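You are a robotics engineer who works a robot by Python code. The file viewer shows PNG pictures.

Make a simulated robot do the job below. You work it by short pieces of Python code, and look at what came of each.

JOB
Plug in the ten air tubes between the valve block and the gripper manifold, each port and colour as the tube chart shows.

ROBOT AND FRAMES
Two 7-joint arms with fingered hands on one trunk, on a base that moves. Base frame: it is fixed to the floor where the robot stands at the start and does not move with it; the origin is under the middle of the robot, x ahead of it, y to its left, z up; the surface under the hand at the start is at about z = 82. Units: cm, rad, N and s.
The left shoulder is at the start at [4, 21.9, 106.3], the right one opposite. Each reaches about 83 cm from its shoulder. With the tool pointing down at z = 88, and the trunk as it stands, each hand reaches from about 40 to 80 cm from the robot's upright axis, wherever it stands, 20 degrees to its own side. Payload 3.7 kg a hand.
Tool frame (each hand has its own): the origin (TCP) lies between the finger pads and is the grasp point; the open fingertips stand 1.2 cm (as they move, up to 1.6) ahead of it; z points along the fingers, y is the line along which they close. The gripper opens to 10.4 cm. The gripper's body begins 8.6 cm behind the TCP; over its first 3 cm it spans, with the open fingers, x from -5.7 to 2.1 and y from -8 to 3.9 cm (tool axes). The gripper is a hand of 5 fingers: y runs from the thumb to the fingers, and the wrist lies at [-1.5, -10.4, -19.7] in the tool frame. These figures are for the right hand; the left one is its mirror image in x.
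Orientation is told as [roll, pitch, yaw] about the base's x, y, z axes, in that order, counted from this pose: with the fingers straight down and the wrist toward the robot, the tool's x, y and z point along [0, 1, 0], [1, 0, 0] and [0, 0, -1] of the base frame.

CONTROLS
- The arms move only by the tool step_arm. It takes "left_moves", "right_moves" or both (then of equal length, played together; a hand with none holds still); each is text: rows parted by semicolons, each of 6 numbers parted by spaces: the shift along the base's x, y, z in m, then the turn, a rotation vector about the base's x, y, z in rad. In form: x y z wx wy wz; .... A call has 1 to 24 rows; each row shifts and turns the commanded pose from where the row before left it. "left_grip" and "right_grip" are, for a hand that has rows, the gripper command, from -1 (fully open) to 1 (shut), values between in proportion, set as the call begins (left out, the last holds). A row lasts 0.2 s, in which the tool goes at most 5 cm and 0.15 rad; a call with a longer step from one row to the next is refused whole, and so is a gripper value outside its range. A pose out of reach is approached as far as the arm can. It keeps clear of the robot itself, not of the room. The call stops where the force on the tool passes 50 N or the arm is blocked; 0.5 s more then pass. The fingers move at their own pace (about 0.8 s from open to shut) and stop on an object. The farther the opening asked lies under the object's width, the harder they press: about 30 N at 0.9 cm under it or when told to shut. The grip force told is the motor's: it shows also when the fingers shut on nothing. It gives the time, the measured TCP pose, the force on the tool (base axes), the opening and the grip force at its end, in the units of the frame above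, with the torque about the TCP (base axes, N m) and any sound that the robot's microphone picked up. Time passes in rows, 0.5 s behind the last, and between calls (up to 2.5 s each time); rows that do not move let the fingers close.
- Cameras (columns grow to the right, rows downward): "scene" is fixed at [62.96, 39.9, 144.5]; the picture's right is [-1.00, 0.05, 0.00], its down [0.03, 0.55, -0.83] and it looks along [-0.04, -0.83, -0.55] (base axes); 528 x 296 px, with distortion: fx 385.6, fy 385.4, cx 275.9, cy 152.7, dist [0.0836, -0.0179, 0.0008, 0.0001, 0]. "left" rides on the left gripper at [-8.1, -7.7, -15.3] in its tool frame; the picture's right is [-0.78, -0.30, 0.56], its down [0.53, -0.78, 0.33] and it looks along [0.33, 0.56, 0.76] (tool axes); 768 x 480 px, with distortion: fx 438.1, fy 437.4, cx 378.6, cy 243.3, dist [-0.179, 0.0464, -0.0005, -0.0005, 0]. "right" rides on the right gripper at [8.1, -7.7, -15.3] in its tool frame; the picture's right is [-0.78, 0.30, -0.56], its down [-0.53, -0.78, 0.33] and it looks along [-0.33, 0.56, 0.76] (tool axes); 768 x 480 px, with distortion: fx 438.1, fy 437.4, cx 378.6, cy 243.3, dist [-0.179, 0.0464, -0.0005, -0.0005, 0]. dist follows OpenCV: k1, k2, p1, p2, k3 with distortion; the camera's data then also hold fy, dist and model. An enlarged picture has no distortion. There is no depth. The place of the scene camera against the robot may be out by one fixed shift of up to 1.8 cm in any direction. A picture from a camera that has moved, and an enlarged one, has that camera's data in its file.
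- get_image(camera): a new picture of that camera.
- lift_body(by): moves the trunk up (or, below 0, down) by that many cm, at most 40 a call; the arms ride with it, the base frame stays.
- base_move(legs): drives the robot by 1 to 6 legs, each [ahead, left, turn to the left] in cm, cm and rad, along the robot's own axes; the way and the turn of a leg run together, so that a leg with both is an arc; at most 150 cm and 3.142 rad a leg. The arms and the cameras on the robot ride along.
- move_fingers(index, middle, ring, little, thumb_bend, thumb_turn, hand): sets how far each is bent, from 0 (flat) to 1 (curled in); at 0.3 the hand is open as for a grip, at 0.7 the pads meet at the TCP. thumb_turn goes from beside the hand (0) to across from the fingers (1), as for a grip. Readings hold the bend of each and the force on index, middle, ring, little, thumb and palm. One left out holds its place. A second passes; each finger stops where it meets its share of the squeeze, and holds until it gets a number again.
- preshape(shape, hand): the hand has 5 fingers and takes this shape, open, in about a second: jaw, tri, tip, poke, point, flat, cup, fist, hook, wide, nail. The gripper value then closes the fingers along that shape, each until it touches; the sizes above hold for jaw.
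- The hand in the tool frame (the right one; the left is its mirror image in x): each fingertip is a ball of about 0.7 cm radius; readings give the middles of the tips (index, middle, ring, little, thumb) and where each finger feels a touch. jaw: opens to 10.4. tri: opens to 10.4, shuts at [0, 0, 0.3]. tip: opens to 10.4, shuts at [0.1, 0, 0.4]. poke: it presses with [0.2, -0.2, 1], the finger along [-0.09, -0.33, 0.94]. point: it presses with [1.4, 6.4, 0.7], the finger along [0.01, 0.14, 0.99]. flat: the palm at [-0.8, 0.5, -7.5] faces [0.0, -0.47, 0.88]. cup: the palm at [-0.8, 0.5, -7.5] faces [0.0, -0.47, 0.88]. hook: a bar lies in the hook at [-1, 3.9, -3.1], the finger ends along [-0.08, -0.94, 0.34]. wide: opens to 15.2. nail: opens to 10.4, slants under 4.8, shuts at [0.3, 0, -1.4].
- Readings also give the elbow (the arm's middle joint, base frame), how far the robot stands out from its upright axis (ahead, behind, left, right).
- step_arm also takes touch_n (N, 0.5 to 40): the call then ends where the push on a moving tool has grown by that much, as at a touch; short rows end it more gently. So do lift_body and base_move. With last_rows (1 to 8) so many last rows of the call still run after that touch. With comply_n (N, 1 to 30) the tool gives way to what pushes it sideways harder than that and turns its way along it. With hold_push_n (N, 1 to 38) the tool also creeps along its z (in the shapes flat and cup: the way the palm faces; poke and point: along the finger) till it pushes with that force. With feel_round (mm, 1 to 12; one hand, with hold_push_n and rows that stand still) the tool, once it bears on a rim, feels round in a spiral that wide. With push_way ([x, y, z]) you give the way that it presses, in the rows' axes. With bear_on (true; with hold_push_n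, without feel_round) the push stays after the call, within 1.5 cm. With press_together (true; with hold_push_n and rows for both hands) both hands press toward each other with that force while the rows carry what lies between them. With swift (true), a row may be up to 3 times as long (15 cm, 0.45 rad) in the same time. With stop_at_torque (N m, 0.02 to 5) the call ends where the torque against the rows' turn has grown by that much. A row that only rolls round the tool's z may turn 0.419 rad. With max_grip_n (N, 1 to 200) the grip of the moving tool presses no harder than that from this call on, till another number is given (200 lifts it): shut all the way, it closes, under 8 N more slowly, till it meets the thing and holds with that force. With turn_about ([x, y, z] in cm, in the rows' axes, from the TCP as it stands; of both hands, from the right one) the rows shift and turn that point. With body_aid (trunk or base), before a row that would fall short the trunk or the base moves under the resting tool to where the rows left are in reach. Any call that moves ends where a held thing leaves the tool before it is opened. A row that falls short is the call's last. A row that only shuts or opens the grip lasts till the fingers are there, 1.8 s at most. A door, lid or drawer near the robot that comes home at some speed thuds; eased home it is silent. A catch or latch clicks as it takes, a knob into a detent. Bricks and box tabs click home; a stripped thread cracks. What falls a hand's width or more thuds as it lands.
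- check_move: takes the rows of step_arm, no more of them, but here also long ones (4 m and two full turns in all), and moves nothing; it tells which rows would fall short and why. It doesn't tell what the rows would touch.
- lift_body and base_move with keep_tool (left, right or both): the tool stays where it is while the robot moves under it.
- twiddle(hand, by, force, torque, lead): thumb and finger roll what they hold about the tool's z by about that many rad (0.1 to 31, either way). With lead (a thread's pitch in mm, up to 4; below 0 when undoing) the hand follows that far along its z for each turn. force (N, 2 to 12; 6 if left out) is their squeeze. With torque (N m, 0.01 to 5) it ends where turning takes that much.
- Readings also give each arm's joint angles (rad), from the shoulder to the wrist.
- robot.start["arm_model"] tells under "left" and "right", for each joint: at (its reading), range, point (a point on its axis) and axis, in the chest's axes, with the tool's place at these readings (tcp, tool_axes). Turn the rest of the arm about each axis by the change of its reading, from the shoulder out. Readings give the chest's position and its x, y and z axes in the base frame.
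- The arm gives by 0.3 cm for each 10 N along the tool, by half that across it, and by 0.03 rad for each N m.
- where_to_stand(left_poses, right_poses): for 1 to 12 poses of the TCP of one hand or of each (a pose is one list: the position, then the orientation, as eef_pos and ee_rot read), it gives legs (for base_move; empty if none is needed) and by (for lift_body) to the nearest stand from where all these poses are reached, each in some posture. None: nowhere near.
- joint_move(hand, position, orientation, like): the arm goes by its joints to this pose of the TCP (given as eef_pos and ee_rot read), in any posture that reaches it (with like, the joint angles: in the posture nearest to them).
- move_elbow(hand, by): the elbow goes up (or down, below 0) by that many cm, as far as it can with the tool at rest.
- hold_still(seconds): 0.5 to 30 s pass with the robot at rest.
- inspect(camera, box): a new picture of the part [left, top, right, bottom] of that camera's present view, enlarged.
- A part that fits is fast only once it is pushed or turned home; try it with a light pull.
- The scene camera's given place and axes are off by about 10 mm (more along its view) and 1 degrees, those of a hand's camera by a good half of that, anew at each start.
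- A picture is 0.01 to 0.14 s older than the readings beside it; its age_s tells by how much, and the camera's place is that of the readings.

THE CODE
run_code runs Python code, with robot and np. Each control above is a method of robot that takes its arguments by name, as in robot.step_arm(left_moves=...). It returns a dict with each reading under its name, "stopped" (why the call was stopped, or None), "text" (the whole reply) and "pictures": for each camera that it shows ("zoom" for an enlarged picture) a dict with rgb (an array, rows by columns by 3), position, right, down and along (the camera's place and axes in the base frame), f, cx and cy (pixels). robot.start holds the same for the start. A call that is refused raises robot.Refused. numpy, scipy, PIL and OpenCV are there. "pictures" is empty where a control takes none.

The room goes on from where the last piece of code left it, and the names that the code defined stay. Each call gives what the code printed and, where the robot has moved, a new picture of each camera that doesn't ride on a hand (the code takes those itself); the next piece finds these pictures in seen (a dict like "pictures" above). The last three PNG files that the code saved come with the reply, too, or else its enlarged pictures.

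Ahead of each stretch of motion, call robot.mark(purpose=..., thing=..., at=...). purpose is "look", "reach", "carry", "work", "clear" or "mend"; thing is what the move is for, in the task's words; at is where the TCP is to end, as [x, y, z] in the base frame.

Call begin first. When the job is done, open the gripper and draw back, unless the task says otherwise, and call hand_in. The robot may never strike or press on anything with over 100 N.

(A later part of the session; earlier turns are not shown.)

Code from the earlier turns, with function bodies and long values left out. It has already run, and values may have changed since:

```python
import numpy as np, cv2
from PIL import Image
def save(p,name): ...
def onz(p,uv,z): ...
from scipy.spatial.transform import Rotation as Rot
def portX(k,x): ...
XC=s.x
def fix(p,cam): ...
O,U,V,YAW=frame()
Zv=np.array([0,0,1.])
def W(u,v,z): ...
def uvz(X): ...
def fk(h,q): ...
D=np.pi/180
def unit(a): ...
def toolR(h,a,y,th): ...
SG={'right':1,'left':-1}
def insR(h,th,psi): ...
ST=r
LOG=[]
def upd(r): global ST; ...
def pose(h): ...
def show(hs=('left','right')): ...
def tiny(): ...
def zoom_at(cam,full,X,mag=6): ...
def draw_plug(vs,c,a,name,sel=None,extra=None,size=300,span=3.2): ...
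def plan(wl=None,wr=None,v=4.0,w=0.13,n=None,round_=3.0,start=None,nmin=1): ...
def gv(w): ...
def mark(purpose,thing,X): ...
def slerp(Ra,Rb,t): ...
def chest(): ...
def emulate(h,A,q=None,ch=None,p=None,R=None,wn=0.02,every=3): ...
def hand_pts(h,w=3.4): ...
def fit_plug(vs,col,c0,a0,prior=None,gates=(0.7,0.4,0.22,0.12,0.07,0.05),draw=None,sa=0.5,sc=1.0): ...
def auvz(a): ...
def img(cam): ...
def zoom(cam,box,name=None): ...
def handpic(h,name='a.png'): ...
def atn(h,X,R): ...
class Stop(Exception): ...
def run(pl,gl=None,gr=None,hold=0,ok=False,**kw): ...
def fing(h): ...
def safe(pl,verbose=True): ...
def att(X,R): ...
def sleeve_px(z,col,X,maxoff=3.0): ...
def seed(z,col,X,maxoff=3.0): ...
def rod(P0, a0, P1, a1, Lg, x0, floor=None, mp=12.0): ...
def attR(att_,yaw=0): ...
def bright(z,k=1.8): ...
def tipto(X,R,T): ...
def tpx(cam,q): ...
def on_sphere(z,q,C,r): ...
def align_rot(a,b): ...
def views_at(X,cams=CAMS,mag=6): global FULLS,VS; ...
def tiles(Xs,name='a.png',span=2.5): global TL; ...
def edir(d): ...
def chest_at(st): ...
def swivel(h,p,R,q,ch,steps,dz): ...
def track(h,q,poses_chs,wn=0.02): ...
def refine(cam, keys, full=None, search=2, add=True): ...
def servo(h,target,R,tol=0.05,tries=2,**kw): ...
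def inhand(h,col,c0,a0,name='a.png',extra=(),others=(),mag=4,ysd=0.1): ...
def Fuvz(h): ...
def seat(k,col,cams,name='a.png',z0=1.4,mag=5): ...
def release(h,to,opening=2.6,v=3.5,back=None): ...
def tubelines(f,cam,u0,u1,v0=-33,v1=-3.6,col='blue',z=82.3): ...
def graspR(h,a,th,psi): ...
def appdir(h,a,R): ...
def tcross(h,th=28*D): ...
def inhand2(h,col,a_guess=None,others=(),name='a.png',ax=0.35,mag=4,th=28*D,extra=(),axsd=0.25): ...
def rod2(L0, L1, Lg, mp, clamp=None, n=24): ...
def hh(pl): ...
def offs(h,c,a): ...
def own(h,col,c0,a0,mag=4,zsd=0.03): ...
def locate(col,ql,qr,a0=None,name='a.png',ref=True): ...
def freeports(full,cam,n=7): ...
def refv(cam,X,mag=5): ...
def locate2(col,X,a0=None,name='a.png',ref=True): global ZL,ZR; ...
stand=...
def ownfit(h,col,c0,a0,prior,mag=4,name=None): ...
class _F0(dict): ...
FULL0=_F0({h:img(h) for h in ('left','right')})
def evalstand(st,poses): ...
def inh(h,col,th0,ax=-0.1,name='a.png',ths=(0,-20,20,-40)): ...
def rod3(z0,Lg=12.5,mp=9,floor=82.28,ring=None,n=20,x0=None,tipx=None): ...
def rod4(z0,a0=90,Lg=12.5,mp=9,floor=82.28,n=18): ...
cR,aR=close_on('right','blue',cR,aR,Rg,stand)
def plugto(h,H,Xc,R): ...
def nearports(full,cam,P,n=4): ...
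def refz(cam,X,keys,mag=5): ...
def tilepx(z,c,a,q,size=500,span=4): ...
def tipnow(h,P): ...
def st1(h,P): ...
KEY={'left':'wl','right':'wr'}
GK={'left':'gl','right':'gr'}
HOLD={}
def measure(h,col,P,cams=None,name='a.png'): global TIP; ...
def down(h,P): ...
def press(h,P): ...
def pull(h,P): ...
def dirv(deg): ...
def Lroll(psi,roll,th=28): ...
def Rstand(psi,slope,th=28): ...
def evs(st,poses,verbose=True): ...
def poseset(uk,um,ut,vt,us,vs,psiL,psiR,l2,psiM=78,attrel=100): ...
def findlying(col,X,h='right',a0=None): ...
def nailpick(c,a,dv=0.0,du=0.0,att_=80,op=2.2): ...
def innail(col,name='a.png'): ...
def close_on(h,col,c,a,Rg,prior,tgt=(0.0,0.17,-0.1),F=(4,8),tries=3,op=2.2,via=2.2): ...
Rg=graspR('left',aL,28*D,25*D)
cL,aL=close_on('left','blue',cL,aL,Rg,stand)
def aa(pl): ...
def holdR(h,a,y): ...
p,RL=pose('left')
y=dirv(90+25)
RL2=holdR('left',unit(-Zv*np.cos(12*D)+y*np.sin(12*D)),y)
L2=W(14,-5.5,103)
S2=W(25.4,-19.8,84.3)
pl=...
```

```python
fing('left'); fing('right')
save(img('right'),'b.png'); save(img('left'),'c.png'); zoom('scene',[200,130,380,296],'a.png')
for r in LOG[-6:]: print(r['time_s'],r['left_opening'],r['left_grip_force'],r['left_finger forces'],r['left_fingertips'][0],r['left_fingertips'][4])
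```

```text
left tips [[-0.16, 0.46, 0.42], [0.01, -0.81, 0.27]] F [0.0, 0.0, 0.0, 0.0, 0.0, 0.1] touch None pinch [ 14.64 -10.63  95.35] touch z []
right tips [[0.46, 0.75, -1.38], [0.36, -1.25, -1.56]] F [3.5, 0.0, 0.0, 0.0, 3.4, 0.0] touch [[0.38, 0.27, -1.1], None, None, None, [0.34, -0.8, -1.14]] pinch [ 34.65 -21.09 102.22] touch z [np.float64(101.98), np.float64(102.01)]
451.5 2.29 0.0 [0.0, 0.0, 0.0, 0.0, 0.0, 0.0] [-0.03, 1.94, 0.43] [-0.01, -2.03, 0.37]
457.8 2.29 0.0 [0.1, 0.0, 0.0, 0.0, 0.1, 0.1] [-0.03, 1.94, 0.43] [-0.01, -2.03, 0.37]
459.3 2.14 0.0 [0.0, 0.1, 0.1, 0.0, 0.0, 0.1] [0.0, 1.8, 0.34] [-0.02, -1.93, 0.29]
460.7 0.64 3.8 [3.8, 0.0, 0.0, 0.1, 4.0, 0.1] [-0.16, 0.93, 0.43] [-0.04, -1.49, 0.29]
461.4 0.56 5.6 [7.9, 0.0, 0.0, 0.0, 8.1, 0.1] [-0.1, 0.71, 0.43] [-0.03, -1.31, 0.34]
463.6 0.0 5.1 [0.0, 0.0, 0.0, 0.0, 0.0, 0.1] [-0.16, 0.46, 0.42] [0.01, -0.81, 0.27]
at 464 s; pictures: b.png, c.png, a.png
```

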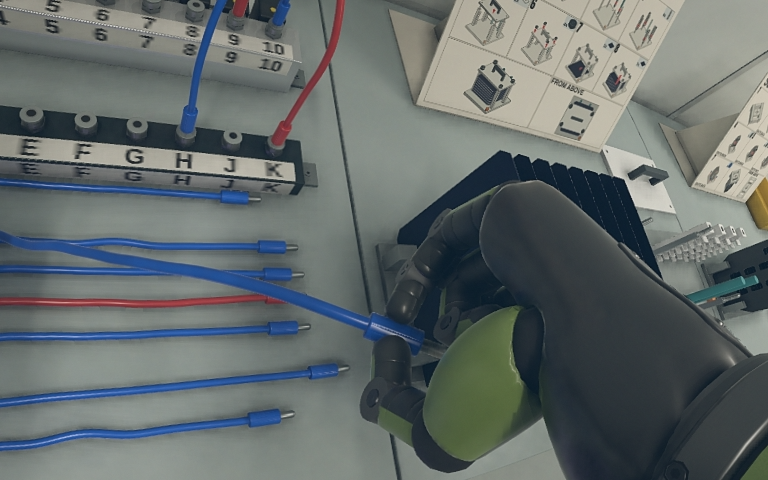

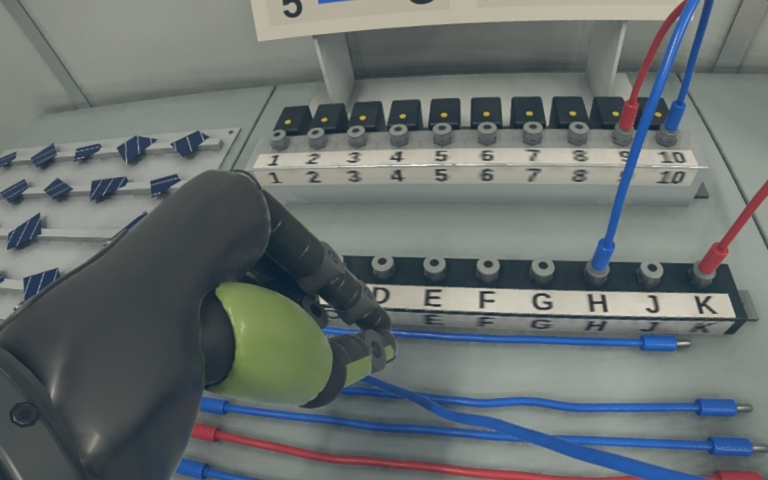

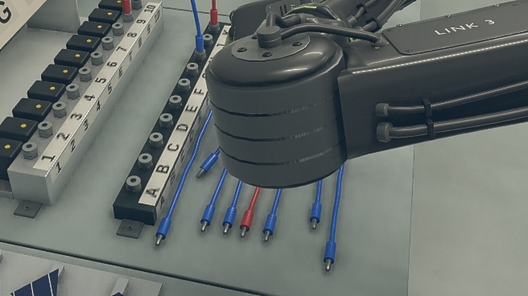

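```python
S=W(17,-6.9,84.35); Rq=attR(72,-15); XR=S+9.3*dirv(-15); Rg=insR('left',27*D,22*D); b=appdir('left',-Zv,Rg)
pl=plan([att(S-7*b+9*Zv,Rg),att(S-5*b+5*Zv,Rg)],[atn('right',W(31,-13,111),attR(78,-20)),atn('right',XR+33.8*Zv,Rq)],v=2.6,round_=4)
print(aa(pl))
if safe(pl) and aa(pl)[0]>1.5:
    mark('mend','left plug of the blue tube for 8-F',att(S,Rg)[0])
    run(pl,gl=gv(2.4),hold=3,ok=True); show(); fing('right')
    cL,aL=locate2('blue',S); save(img('left'),'b.png')
```

```text
(4.5, 0)
left rows 10 arm clr wafer/table [36.5 18.1] hand clr wafer/chart/tent [31.2 25.  45.3] err 0.0 q [ 1.14  0.82 -1.56  2.14  0.37 -1.41  2.24] elbow [-23. -24. 110.]
right rows 10 arm clr wafer/table [22.8 32.7] hand clr wafer/chart/tent [10.8 33.5 30.4] err 0.0 q [ 2.13  0.11 -1.76  1.47  1.44 -1.61  1.2 ] elbow [ 44. -35. 137.]
left uvz [12.   -8.84 89.63] F [-0.2, 0.1, 0.2] T [0.0, 0.04, 0.0] open 2.23 grip 0.0 q [ 1.31  0.82 -1.75  2.15  0.41 -1.36  2.36] elbow [-22. -22. 113.]
right uvz [ 26.71  -9.32 116.94] F [-0.4, -0.2, -1.0] T [0.0, 0.06, 0.0] open 0.52 grip 4.2 q [ 2.16  0.1  -1.78  1.47  1.46 -1.6   1.21] elbow [ 44. -35. 137.]
right tips [[0.46, 0.75, -1.38], [0.36, -1.25, -1.56]] F [3.8, 0.1, 0.1, 0.0, 3.7, 0.0] touch [[0.37, 0.32, -1.02], None, None, None, [0.33, -0.81, -1.04]] pinch [ 26.07  -9.15 118.14] touch z [np.float64(117.79), np.float64(117.82)]
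plug [14.55 -7.15 84.42] [-0.18  0.02 -0.98] {'n': [176, 149], 'rms': [0.012, 0.017], 'sd_tip': 0.062}
at 467 s; pictures: scene, a.png, b.png
```

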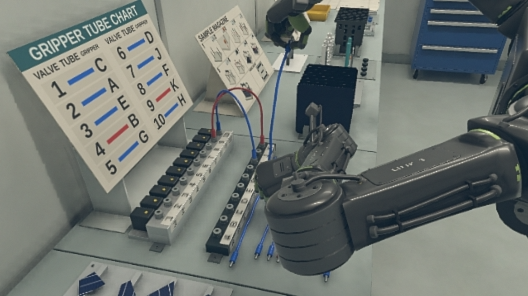

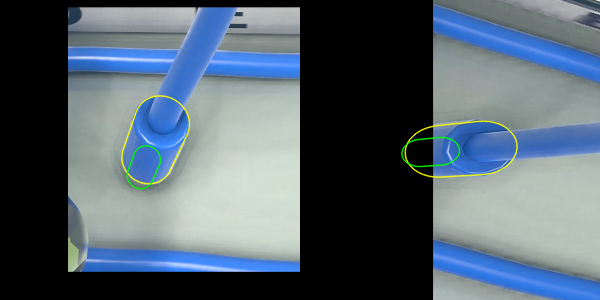

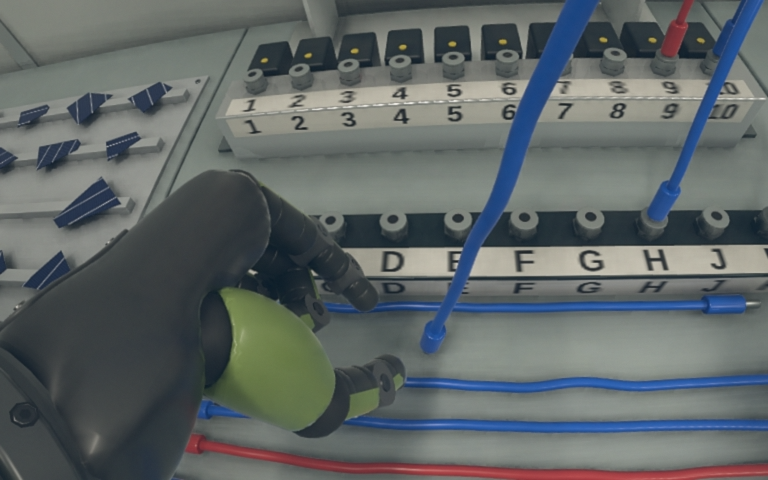

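```python
TGT={'left':0.11,'right':0.19}; PLOG=[]
def tm(h,th): t=tcross(h,th); return None if t is None else round((t[0]+t[1])/2,2)
def close_on(h,col,c,a,Rg,prior,ax=0.05,tries=3,op=2.1,via=2.2,regrips=2):
    tgt=np.array([ax,TGT[h],-0.05]); b=appdir(h,a,Rg); G=c-tgt[0]*a-tgt[1]*b-tgt[2]*Rg[:,1]; th=np.arccos(Rg[:,2]@a)
    p,R=pose(h); wp=[att(G,Rg)]
    if via and np.linalg.norm(p-G)>via+1.5: wp=[att(G-via*b-0.5*a,Rg)]+wp
    pl=plan(**{KEY[h]:wp},v=1.8,round_=1.2)
    if not safe(pl,verbose=False): safe(pl); raise Stop('unsafe')
    run(pl,hold=1,**{GK[h]:gv(op)})
    for rg in range(regrips+1):
        for i in range(tries+1):
            c,a,inf=ownfit(h,col,c,a,prior,name='a.png'); o=offs(h,c,a); e=o-tgt; print(ST['time_s'],'offs',o.round(2),uvz(c).round(2),auvz(a).round(2),inf['n'])
            if inf['n'][0]<40: raise Stop('poor fit')
            if (abs(e[1])<0.06 and abs(e[2])<0.13 and abs(e[0])<0.22) or i==tries: break
            A=np.zeros((1,6)); A[0,:3]=(e[0]*a+e[1]*b+e[2]*Rg[:,1])/100; run({h:A},hold=1)
        if abs(e[1])>0.13: raise Stop('not centred')
        ms=[]; good=True
        for f,n in ((3.5,1),(8,1),(8,2)):
            r=run({h:np.zeros((n,6))},max_grip_n=f,ok=True,**{GK[h]:1}); m=tm(h,th); ms.append(m); t=np.array(ST[h+'_fingertips'])
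            print(ST['time_s'],f,'grip',ST[h+'_grip_force'],ST[h+'_finger forces'][0],'open',ST[h+'_opening'],tcross(h,th),t[0],t[4])
            if m is None or r['stopped'] or abs(m)>0.15 or (len(ms)>1 and abs(np.mean(ms))>0.085): good=False; break
        if good and ST[h+'_grip_force']<6.3: good=False
        c2,a2,th2=inh(h,col,th,ths=(0,),name='b.png'); o2=offs(h,c2,a2); PLOG.append((h,o.round(2),o2.round(2),ms,ST[h+'_grip_force'],good)); print('post',o2.round(2),ms,good)
        if good: break
        if rg==regrips: raise Stop('no good pinch')
        mm=np.mean([m for m in ms if m is not None]) if any(m is not None for m in ms) else 0
        tgt[1]=o[1]-np.clip(0.9*mm,-0.13,0.13)
        run({h:np.zeros((3,6))},ok=True,max_grip_n=3.5,**{GK[h]:gv(1.9)})
    p,R=pose(h); c2=c2+a2*((c-c2)@a2); HOLD[h]=(R.T@(c2-p),R.T@a2); print('hold',HOLD[h][0].round(2))
    return c2,a2
Rg=graspR('left',aL,25*D,22*D)
cL,aL=close_on('left','blue',cL,aL,Rg,stand)
```

```text
468.1 offs [ 0.14  0.07 -0.01] [14.63 -7.02 84.36] [-0.14  0.02 -0.99] [157]
469.2 3.5 grip 2.9 3.4 open 0.69 (-0.02, 0.18) [-0.07  1.12  0.4 ] [-0.05 -1.13  0.26]
470.0 8 grip 8.6 7.6 open 0.74 (0.05, 0.1) [-0.09  1.03  0.39] [-0.05 -1.13  0.26]
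470.6 8 grip 8.2 7.6 open 0.75 (0.03, 0.1) [-0.09  1.03  0.39] [-0.05 -1.13  0.26]
left c [14.79 -7.26 84.77] a [-0.14  0.01 -0.99] tool c [-0.24 -0.04  0.23] axial -0.16 cross 0.12 theta 22.9 skew -0.7 [118]
post [-0.25  0.15 -0.04] [0.08, 0.08, 0.07] True
hold [-0.07 -0.04  0.63]
at 471 s; pictures: scene, a.png, b.png
```

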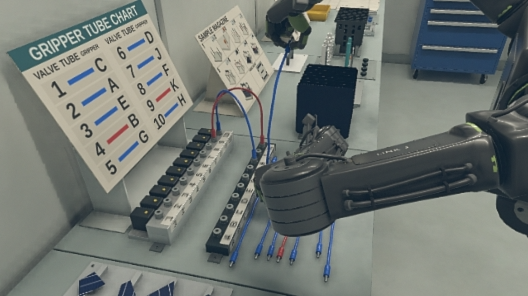

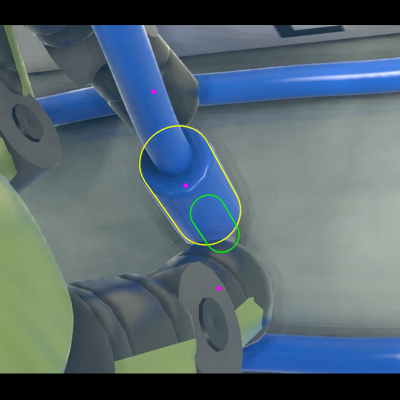

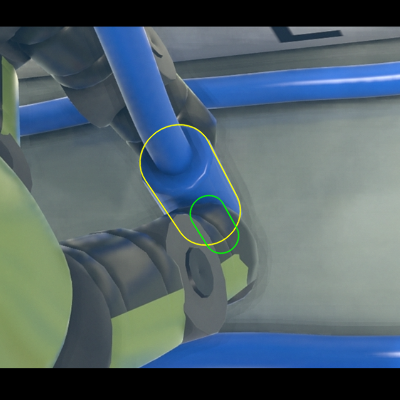

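```python
p,RL=pose('left'); y=dirv(90+24); RL2=holdR('left',unit(-Zv*np.cos(12*D)+y*np.sin(12*D)),y)
pr,RR=pose('right')
pl=plan([(p+5*Zv-0.5*V,slerp(RL,RL2,0.3))],[atn('right',W(30,-14,117),attR(78,-20))],v=2.5,w=0.1)
print(aa(pl))
if aa(pl)[0]>2 and safe(pl,False):
    mark('carry','blue tube for 8-F',att(L2,RL2)[0])
    run(pl,hold=1); c,a,thL=inh('left','blue',23*D,ths=(0,),name='a.png'); o2=offs('left',c,a); print(o2.round(2),tm('left',thL),ST['left_grip_force'])
    if abs(o2[1]-0.15)<0.09 and ST['left_grip_force']>6.5:
        pl=plan([att(W(14,-7,99),RL2),att(L2,RL2)],[atn('right',W(35,-20,110),attR(86,-26)),atn('right',W(35,-21,100),attR(98,-32)),atn('right',W(29,-21,91),attR(102,-35))],v=3.0,w=0.1,round_=4)
        print(aa(pl))
        if aa(pl)[0]>2 and safe(pl,False):
            run(pl,hold=1); show(); c,a,thL=inh('left','blue',23*D,ths=(0,),name='a.png'); print(offs('left',c,a).round(2),tm('left',thL),ST['left_grip_force'])
    save(img('right'),'b.png'); save(img('left'),'c.png')
```

```text
(9.7, 3)
left c [14.72 -7.59 89.64] a [-0.04  0.05 -1.  ] tool c [-0.2  -0.04  0.24] axial -0.12 cross 0.1 theta 19.1 skew -3.3 [100]
[-0.21  0.13 -0.04] -0.02 7.9
(4.5, 7)
left uvz [ 14.02  -5.75 103.41] F [0.3, 0.5, -0.7] T [-0.01, -0.02, 0.0] open 0.7 grip 8.4 q [ 1.57  0.68 -1.62  2.15  0.62 -1.69  2.2 ] elbow [-18. -20. 120.]
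right uvz [ 28.94 -21.05  89.58] F [-1.1, -0.5, -0.1] T [0.01, 0.01, -0.02] open 0.53 grip 4.5 q [ 1.62  0.42 -2.06  2.21  0.68 -1.47  2.43] elbow [ 54. -34. 121.]
left c [ 14.3   -5.63 103.25] a [-0.09  0.17 -0.98] tool c [-0.21 -0.04  0.26] axial -0.12 cross 0.1 theta 23.5 skew -0.8 [99]
[-0.22  0.14 -0.04] 0.0 8.4
at 476 s; pictures: scene, a.png, b.png, c.png
```

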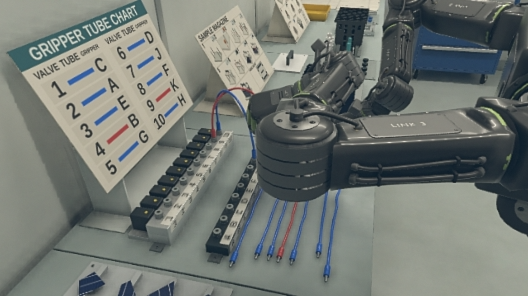

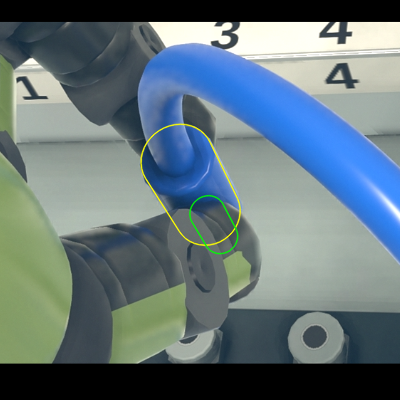

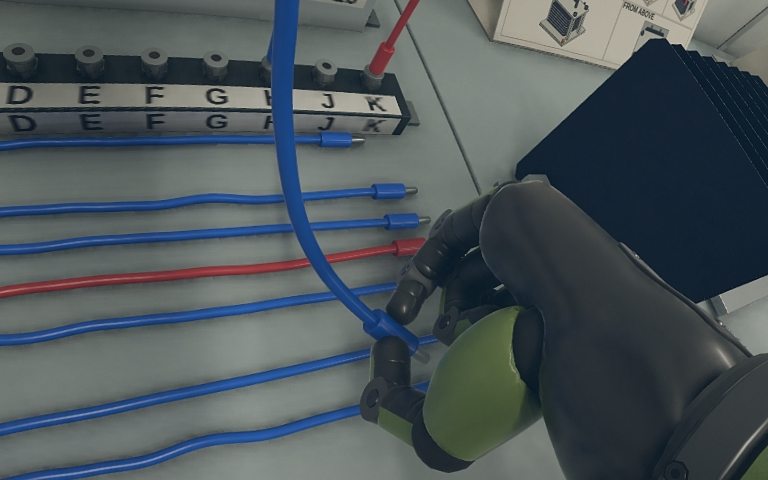

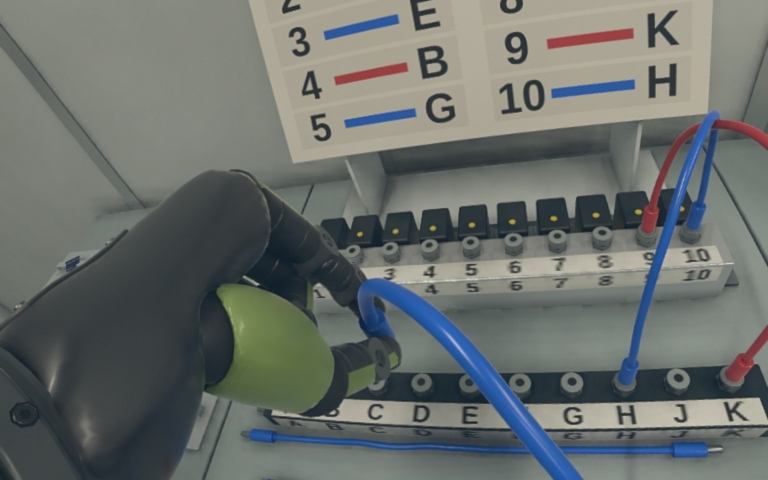

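```python
mark('reach','second plug of the blue tube for 8-F',S2)
upd(robot.preshape(shape='tip',hand='right')); print([l for l in ST['text'].split('\n') if 'heard' in l],ST['stopped'])
fr=img('right'); save(fr,'b.png')
c,a,thL=inh('left','blue',26*D,ths=(0,),name='a.png'); print(offs('left',c,a).round(2),tm('left',thL),ST['left_grip_force'])
save(img('left'),'c.png')
```

```text
[] None
left c [ 14.63  -5.47 103.05] a [-0.1   0.27 -0.96] tool c [-0.47 -0.07  0.58] axial 0.09 cross 0.46 theta 21.5 skew 4.6 [65]
[-0.01  0.51 -0.07] 0.01 8.1
at 479 s; pictures: scene, b.png, a.png, c.png
```

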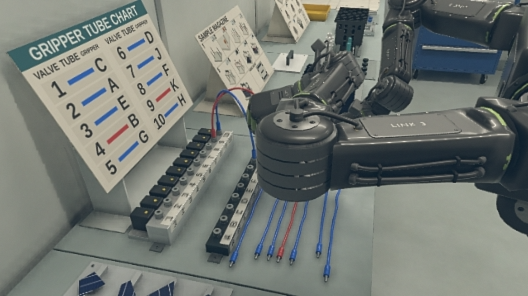

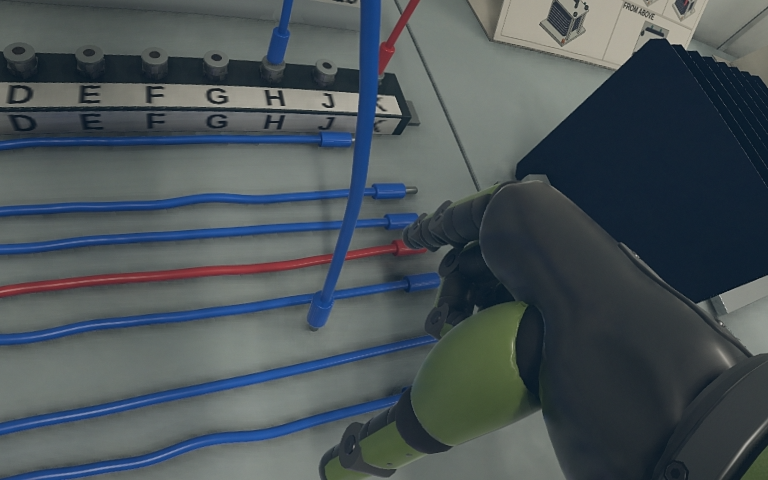

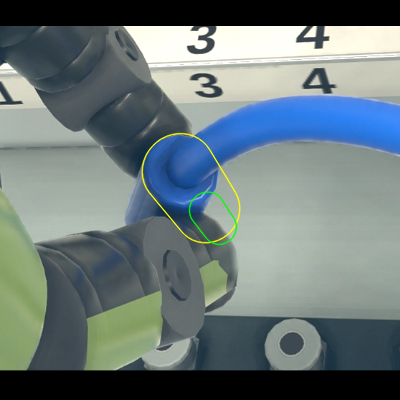

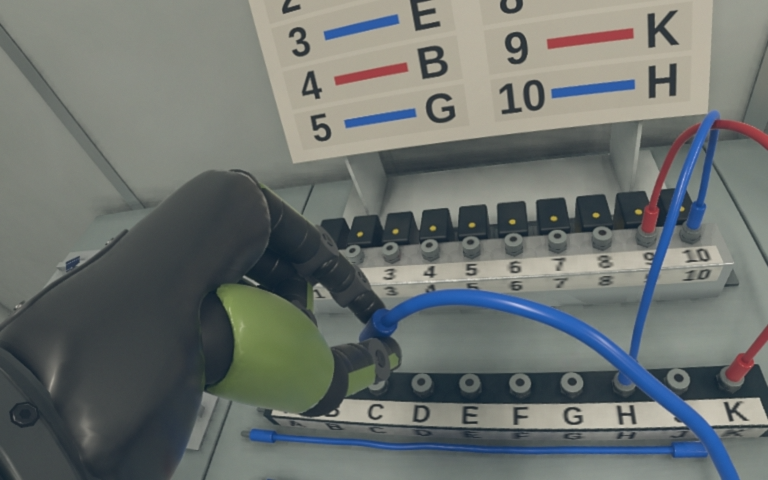

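```python
def findstanding(h,col,X,a0,maxoff=3.0,mag=4):
    z=fix(zoom_at(h,FULL0[h],X,mag),h); S=seed(z,col,X,maxoff); o_=z['position']; S=o_+(S-o_)*(84.3-o_[2])/(S[2]-o_[2])
    c,a,inf=fit_plug([z],col,S,a0,prior=stand,sa=0.25); print('standing',uvz(c).round(2),auvz(a).round(2),inf); draw_plug([z],c,a,'c.png',size=400,span=4)
    if inf['n'][0]<60: raise Stop('poor fit')
    return c,a
X=onz(fix(fr,'right'),(319,310),84.3)
cR,aR=findstanding('right','blue',X,unit(-Zv+0.2*dirv(-45)))
Rg=graspR('right',aR,27*D,30*D); b=appdir('right',aR,Rg)
pl=plan(wr=[att(cR-3.0*b-2.0*aR,Rg)],v=3,nmin=4); print(aa(pl))
if safe(pl) and aa(pl)[0]>1.5:
    run(pl,gr=gv(2.4),hold=1)
    cR,aR,inf=ownfit('right','blue',cR,aR,stand,name='c.png'); print(uvz(cR).round(2),auvz(aR).round(2),inf)
    Rg=graspR('right',aR,27*D,30*D)
    cR,aR=close_on('right','blue',cR,aR,Rg,stand)
```

```text
Traceback (most recent call last):
  File "code214", line 7, in <module>
    cR,aR=findstanding('right','blue',X,unit(-Zv+0.2*dirv(-45)))
          ~~~~~~~~~~~~^^^^^^^^^^^^^^^^^^^^^^^^^^^^^^^^^^^^^^^^^^
  File "code214", line 2, in findstanding
    z=fix(zoom_at(h,FULL0[h],X,mag),h); S=seed(z,col,X,maxoff); o_=z['position']; S=o_+(S-o_)*(84.3-o_[2])/(S[2]-o_[2])
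                                                                                        ~^~~
TypeError: unsupported operand type(s) for -: 'NoneType' and 'float'
at 482 s; pictures: 1238_zoom.png
```

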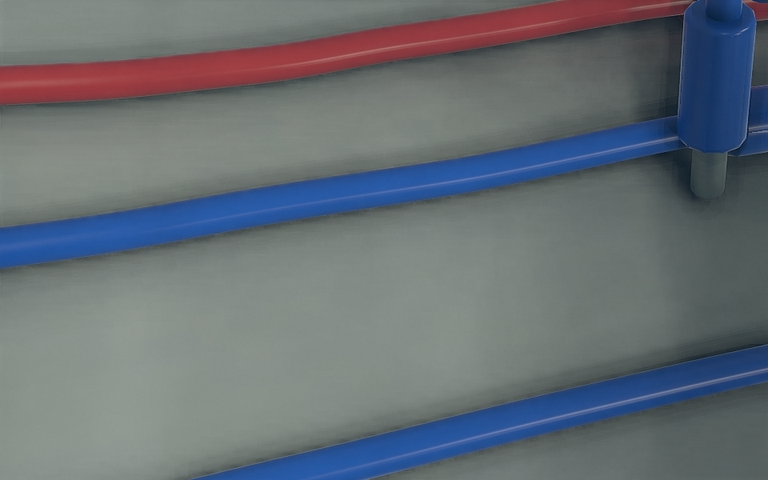

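```python
fr=img('right'); save(fr,'b.png'); save(img('left'),'c.png'); handpic('left','a.png')
```

```text
at 484 s; pictures: b.png, c.png, a.png
```

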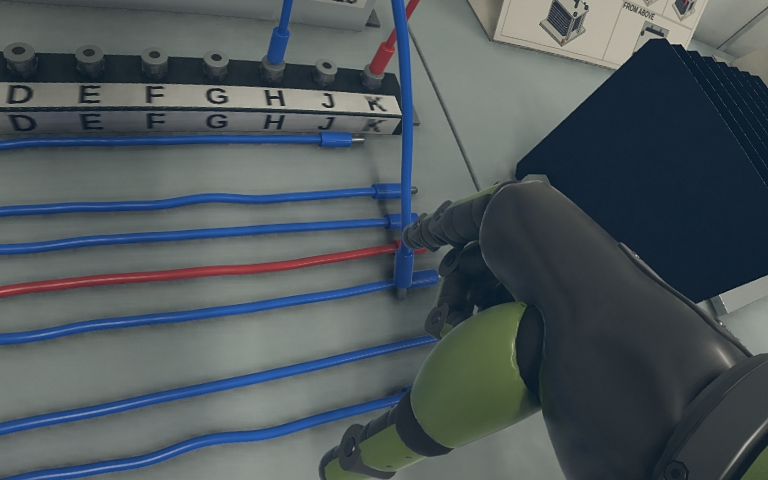

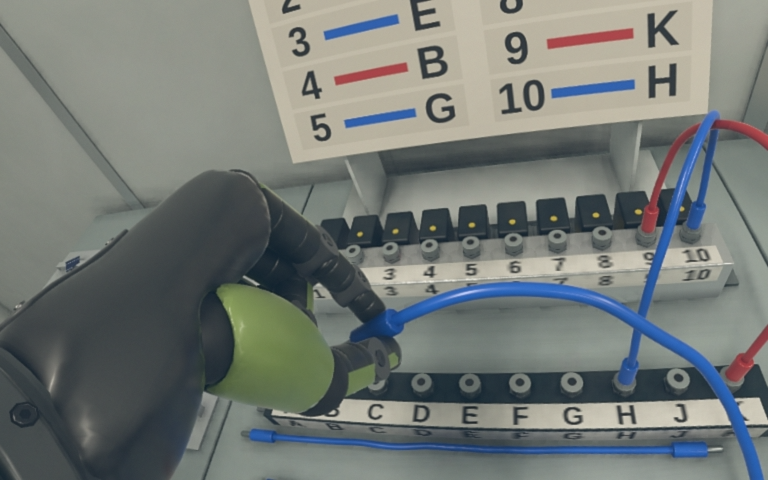

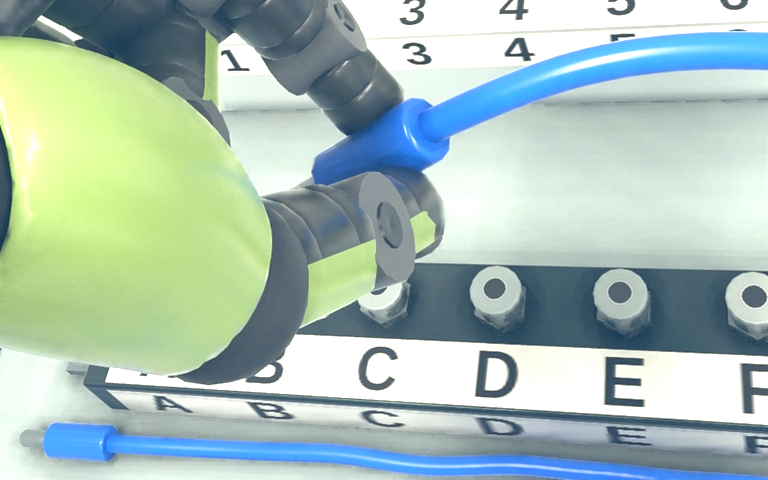

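```python
X=onz(fix(fr,'right'),(403,268),84.2)
cR,aR=findstanding('right','blue',X,unit(-Zv+0.5*dirv(-35)),mag=5)
Rg=graspR('right',aR,27*D,30*D); b=appdir('right',aR,Rg); print(auvz(b).round(2),auvz(Rg[:,2]).round(2))
pl=plan(wr=[att(cR-4.0*b-3.0*aR,Rg),att(cR-2.8*b-1.2*aR,Rg)],v=3,nmin=4); print(aa(pl),safe(pl))
```

```text
standing [ 34.19 -15.96  83.99] [ 0.13 -0.57 -0.82] {'n': [150], 'rms': [0.025], 'sd_tip': 0.146}
[-0.78  0.45 -0.43] [-0.24 -0.3  -0.92]
right rows 6 arm clr wafer/table [ 9.1 20.3] hand clr wafer/chart/tent [ 5.3 29.5 25.9] err 0.0 q [ 1.52  0.54 -1.87  1.71  1.22 -1.3   1.73] elbow [ 57. -37. 118.]
(7.4, 0) True
at 484 s; pictures: scene, c.png
```

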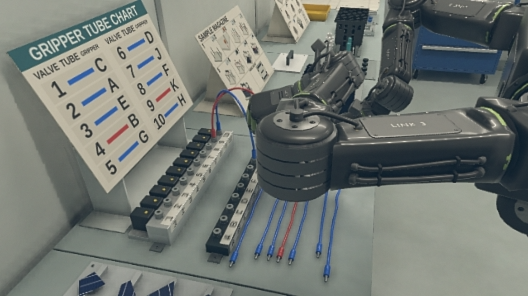

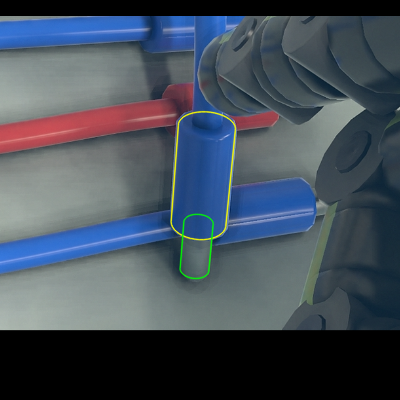

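```python
RLs=insR('left',24*D,8*D); RRs=insR('right',20*D,15*D)
pl=plan([att(W(13,-7,112),RLs),att(W(7,-9,115),RLs)],[att(W(35,-19,92),slerp(pose('right')[1],RRs,0.5)),att(W(32,-11,92),RRs)],v=3.0,w=0.1,round_=3); print(aa(pl))
if safe(pl) and aa(pl)[0]>1.5:
    mark('mend','second plug of the blue tube for 8-F',W(23,-7,84.6))
    run(pl,gr=gv(2.6),hold=3)
    p,R=pose('left'); run(plan([(p-5.5*Zv,R)],None,v=1.5),hold=2)
    fr=img('right'); save(fr,'b.png'); save(img('left'),'c.png'); handpic('left','a.png')
```

```text
(9.4, 0)
left rows 7 arm clr wafer/table [39.  29.8] hand clr wafer/chart/tent [33.8 26.5 43.7] err 0.0 q [ 1.79  1.06 -1.34  2.18  1.26 -1.46  1.66] elbow [-28. -26. 124.]
right rows 7 arm clr wafer/table [10.  20.5] hand clr wafer/chart/tent [ 7.  26.9 26.2] err 0.0 q [ 1.55  0.68 -1.86  1.92  0.75 -0.89  1.73] elbow [ 60. -40. 119.]
at 490 s; pictures: scene, b.png, c.png, a.png
```

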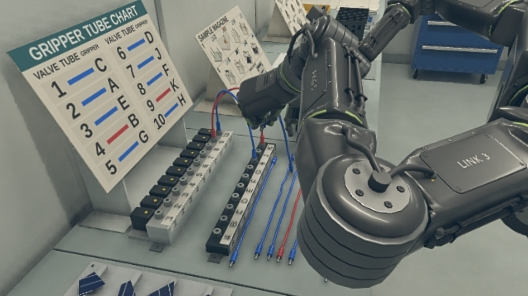

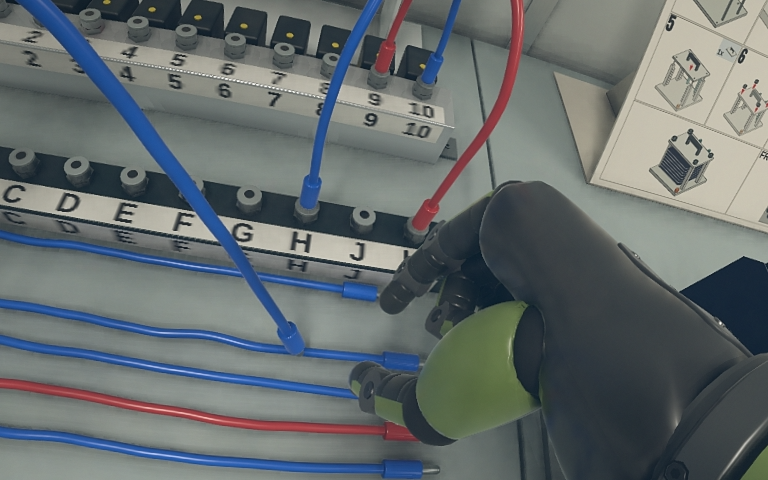

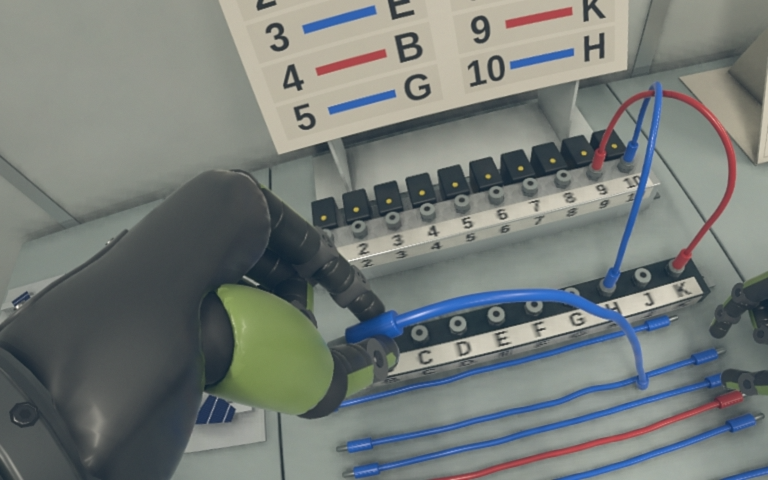

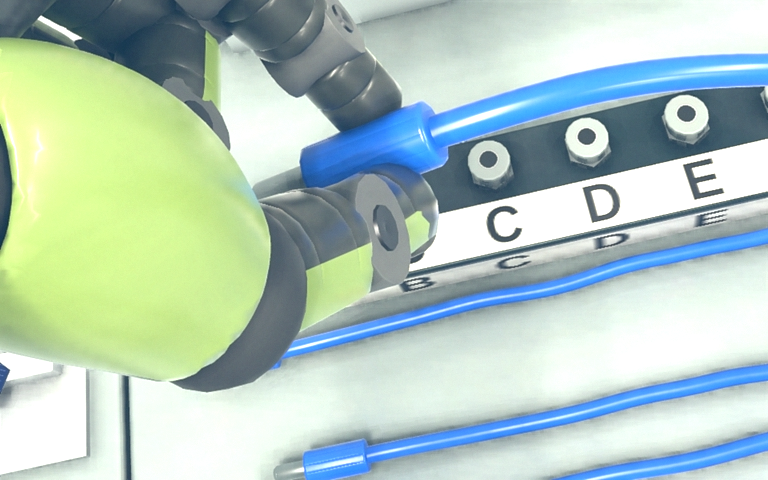

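```python
X=onz(fix(fr,'right'),(291,338),84.2)
cR,aR=findstanding('right','blue',X+0.5*U,unit(-Zv+0.4*U),mag=3)
Rg=graspR('right',aR,26*D,15*D); b=appdir('right',aR,Rg)
pl=plan(wr=[att(cR-2.8*b-1.5*aR,Rg)],v=3,nmin=3); print(aa(pl))
if safe(pl) and aa(pl)[0]>1.5:
    run(pl,gr=gv(2.4),hold=1)
    cR,aR=findstanding('right','blue',cR,aR)
    Rg=graspR('right',aR,26*D,15*D)
    cR,aR=close_on('right','blue',cR,aR,Rg,stand,ax=0.1)
```

```text
standing [ 28.32 -10.31  84.23] [ 0.36 -0.1  -0.93] {'n': [146], 'rms': [0.018], 'sd_tip': 0.058}
(13.4, 3)
right rows 4 arm clr wafer/table [10.6 18.1] hand clr wafer/chart/tent [ 9.3 26.2 26.5] err 0.0 q [ 1.59  0.41 -2.03  1.8   0.74 -1.07  1.79] elbow [ 54. -34. 119.]
standing [ 28.54 -10.19  84.23] [ 0.35 -0.12 -0.93] {'n': [127], 'rms': [0.013], 'sd_tip': 0.049}
497.5 offs [0.07 0.19 0.02] [ 28.63 -10.11  84.22] [ 0.35 -0.14 -0.93] [118]
499.8 3.5 grip 3.6 3.4 open 0.7 (-0.12, 0.06) [0.08 1.03 0.41] [-0.02 -1.34  0.36]
500.5 8 grip 7.9 7.6 open 0.64 (0.06, 0.17) [0.01 0.95 0.41] [-0.02 -1.21  0.3 ]
501.1 8 grip 7.6 7.4 open 0.63 (0.14, 0.08) [0.01 0.95 0.41] [-0.02 -1.21  0.3 ]
right c [ 28.62 -10.23  84.48] a [ 0.35 -0.16 -0.92] tool c [ 0.13 -0.11  0.27] axial -0.14 cross 0.08 theta 26.7 skew -2.4 [72]
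post [-0.17  0.05 -0.11] [-0.03, 0.12, 0.11] True
hold [ 0.03 -0.12  0.47]
at 501 s; pictures: scene, c.png, a.png, b.png
```

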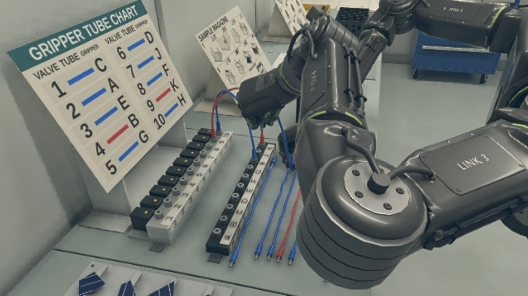

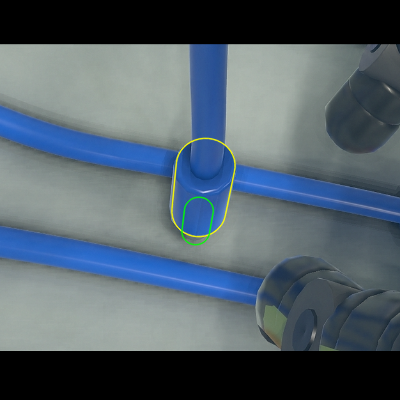

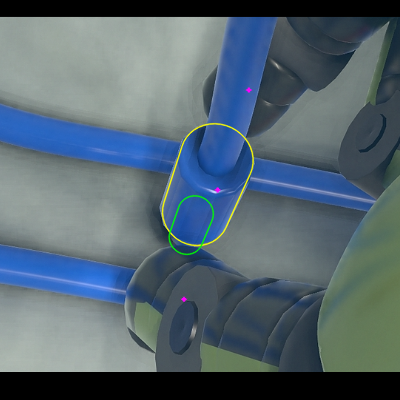

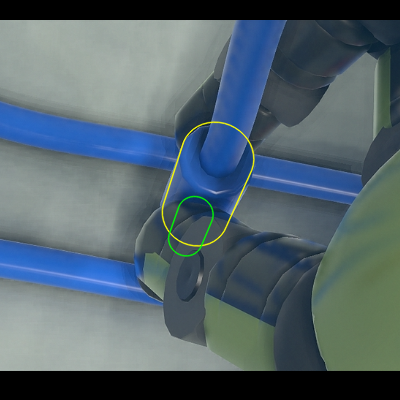

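```python
p,R=pose('right'); pL,RL=pose('left')
mark('carry','blue tube for 8-F',W(28,13,93))
pl=plan([(pL-2*Zv+2*U,RL)],[(p+5*Zv,slerp(R,insR('right',27*D,18*D),0.5))],v=2.5,w=0.1)
run(pl,hold=2); c,a,thR=inh('right','blue',27*D,ths=(0,),name='a.png'); print(offs('right',c,a).round(2),tm('right',thR),ST['right_grip_force'],ST['right_opening'])
```

```text
right c [ 28.47 -10.37  89.72] a [ 0.11 -0.08 -0.99] tool c [ 0.13 -0.12  0.23] axial -0.17 cross 0.07 theta 22.9 skew -2.6 [108]
[-0.2   0.04 -0.12] 0.11 8.4 0.63
at 503 s; pictures: scene, a.png
```

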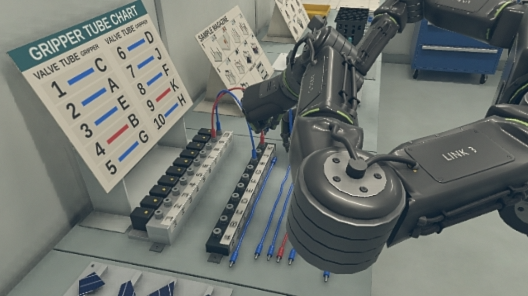

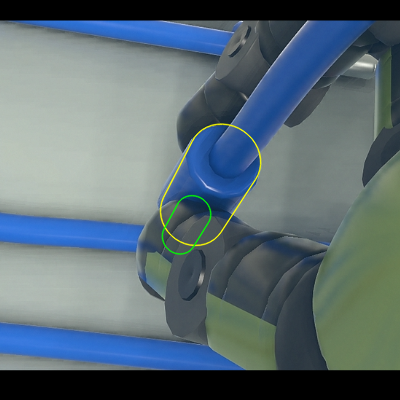

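```python
RL1=insR('left',27*D,8*D); RR1=insR('right',25*D,10*D)
pl=plan([att(W(15,-8,96),RL1)],[att(W(30,-8,106),RR1)],v=3.0,w=0.1); print(aa(pl))
if safe(pl) and aa(pl)[0]>1.5:
    run(pl,gl=1,max_grip_n=3) if False else run({'left':np.zeros((1,6))},gl=1,max_grip_n=2.5,ok=True)
    run(pl,hold=1); print(ST['left_grip_force'],ST['right_grip_force'])
    c,a,thL=inh('left','blue',50*D,ths=(0,-20,20),name='a.png')
    if thL>36*D:
        run({'left':np.zeros((2,6))},gl=1,max_grip_n=1.5)
        for i in range(4):
            c,a,thL=inh('left','blue',thL-8*D,ths=(0,-20),name='a.png')
            if thL<34*D: break
            upd(robot.hold_still(seconds=0.5))
    run({'left':np.zeros((1,6))},gl=1,max_grip_n=7.5); print(ST['left_grip_force'],tcross('left'))
    cL,aL,thL=inh('left','blue',thL,ths=(0,-15),name='a.png'); print(offs('left',cL,aL).round(2))
    cR,aR,thR=inh('right','blue',20*D,ths=(0,-12),name='b.png'); print(offs('right',cR,aR).round(2),ST['right_grip_force'])
```

```text
(6.8, 3)
left rows 7 arm clr wafer/table [40.3 24.2] hand clr wafer/chart/tent [33.  25.1 43. ] err 0.0 q [ 1.34  0.85 -1.54  2.14  0.62 -1.25  1.99] elbow [-23. -22. 115.]
right rows 7 arm clr wafer/table [12.4 21.4] hand clr wafer/chart/tent [11.9 26.  24.9] err 0.0 q [ 1.82  0.66 -1.77  1.82  1.25 -0.85  1.42] elbow [ 59. -40. 126.]
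2.5 7.7
left c [15.07 -8.07 96.05] a [ 0.04 -0.04 -1.  ] tool c [-0.24 -0.05  0.17] axial -0.2 cross -0.0 theta 24.7 skew -2.6 [100]
8.2 (-0.02, -0.01)
left c [14.99 -8.04 96.1 ] a [ 0.12 -0.06 -0.99] tool c [-0.2  -0.01  0.12] axial -0.21 cross 0.08 theta 20.6 skew -4.7 [102]
[-0.33  0.08 -0.01]
right c [ 30.15  -8.16 106.32] a [ 0.08 -0.01 -1.  ] tool c [ 0.15 -0.13  0.18] axial -0.21 cross 0.0 theta 29.6 skew 0.8 [92]
[-0.26  0.03 -0.13] 8.5
at 508 s; pictures: scene, a.png, b.png
```

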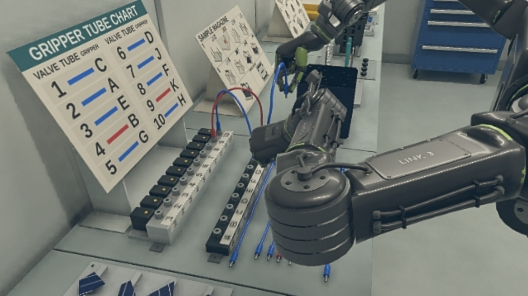

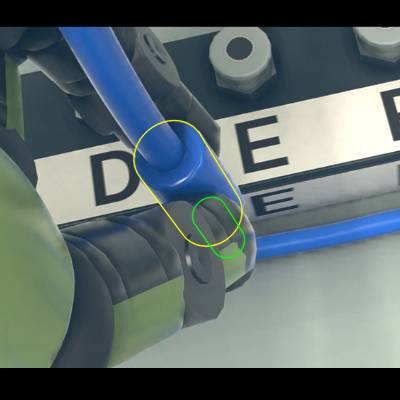

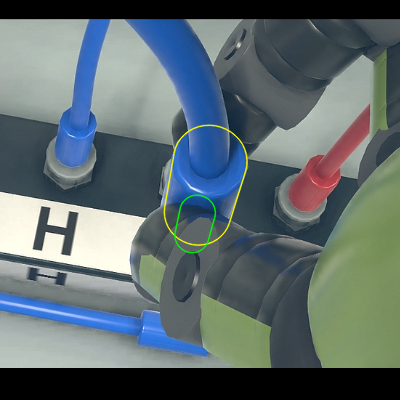

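```python
def sethold(h,c,a,bias=0.35):
    p,R=pose(h); HOLD[h]=(R.T@(c+bias*a-p),R.T@a)
def plumb(h,psi): 
    R=holdR(h,-Zv,SG[h]*np.sin(psi*D)*U+np.cos(psi*D)*V); return align_rot(R@HOLD[h][1],-Zv)@R
sethold('left',cL,aL); sethold('right',cR,aR); HOLD['left']=(HOLD['left'][0],unit(HOLD['left'][1]*[1,0.3,1]))
P8=portX('8',XC); PF=portX('F',XC); RL1=plumb('left',10)
pl=plan([att(W(22,8,98),RL1),plugto('left',HOLD['left'],P8+6*Zv-1*U,RL1),plugto('left',HOLD['left'],P8+4.2*Zv,RL1)],[att(W(41,-4,109),insR('right',27*D,30*D))],v=3.0,w=0.1,round_=2); print(aa(pl))
if safe(pl) and aa(pl)[0]>1.5:
    mark('carry','blue tube to valve port 8',P8+4*Zv)
    run(pl,hold=1); show()
    c,a,thL=inh('left','blue',24*D,ths=(0,-10,10),name=None); sethold('left',c,a)
    c,a=measure('left','blue',P8); save(img('right'),'b.png')
```

```text
(9.8, 10)
left rows 11 arm clr wafer/table [26.  22.1] hand clr wafer/chart/tent [21.3  4.4 22. ] err 0.0 q [ 1.38  0.1  -1.49  0.75  0.84 -0.92  1.41] elbow [ -0. -19. 114.]
right rows 11 arm clr wafer/table [21.7 35.4] hand clr wafer/chart/tent [11.  26.5 16.5] err 0.0 q [ 1.84  0.76 -1.74  1.69  1.23 -0.97  1.52] elbow [ 61. -43. 126.]
left uvz [27.95 12.91 93.14] F [-0.7, -0.3, 0.4] T [0.02, 0.01, -0.03] open 0.49 grip 7.4 q [ 1.41  0.12 -1.56  0.78  0.9  -0.9   1.44] elbow [ -1. -19. 115.]
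right uvz [ 41.16  -3.96 109.22] F [0.2, -0.3, 0.3] T [0.01, 0.0, -0.01] open 0.58 grip 8.1 q [ 2.04  0.7  -2.02  1.7   1.32 -0.81  1.59] elbow [ 60. -43. 131.]
left c [28.26 13.01 93.16] a [ 0.14  0.07 -0.99] tool c [-0.31  0.05  0.1 ] axial -0.31 cross 0.16 theta 11.6 skew 1.1 [119]
left {}
right {'J': [0.06, -0.08], '6': [0.08, -0.09], '7': [0.08, -0.09], '8': [0.07, -0.08]}
pred [0.29 0.02 4.47] [ 0.14  0.07 -0.99] fit [0.19 0.01 4.72] [ 0.12  0.08 -0.99] {'n': [123, 114], 'rms': [0.018, 0.025], 'sd_tip': 0.103} tip [0.45 0.18 2.65]
at 522 s; pictures: scene, a.png, b.png
```

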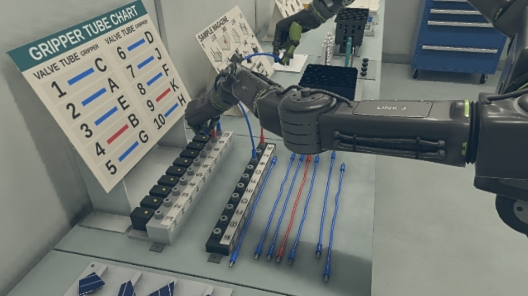

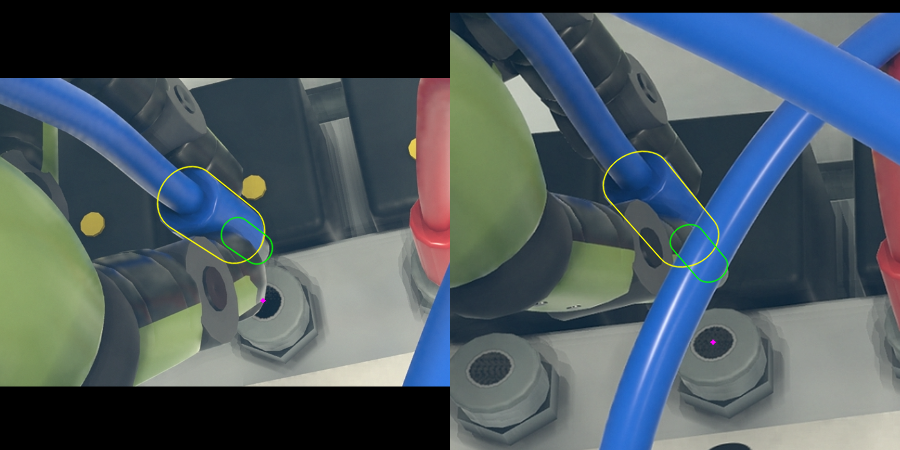

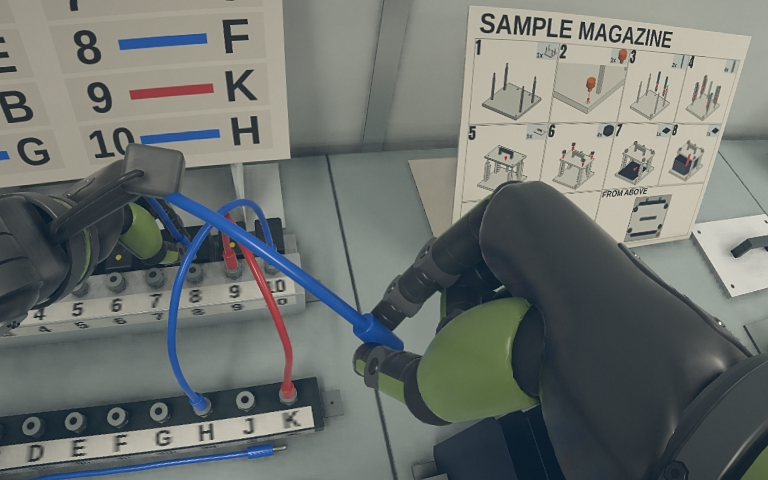

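```python
zoom('scene',[180,0,340,150],'a.png'); z=zoom('right',[60,110,300,290]); Image.fromarray(bright(z,1.5)).save('b.png'); save(img('left'),'c.png')
```

```text
at 527 s; pictures: a.png, b.png, c.png
```

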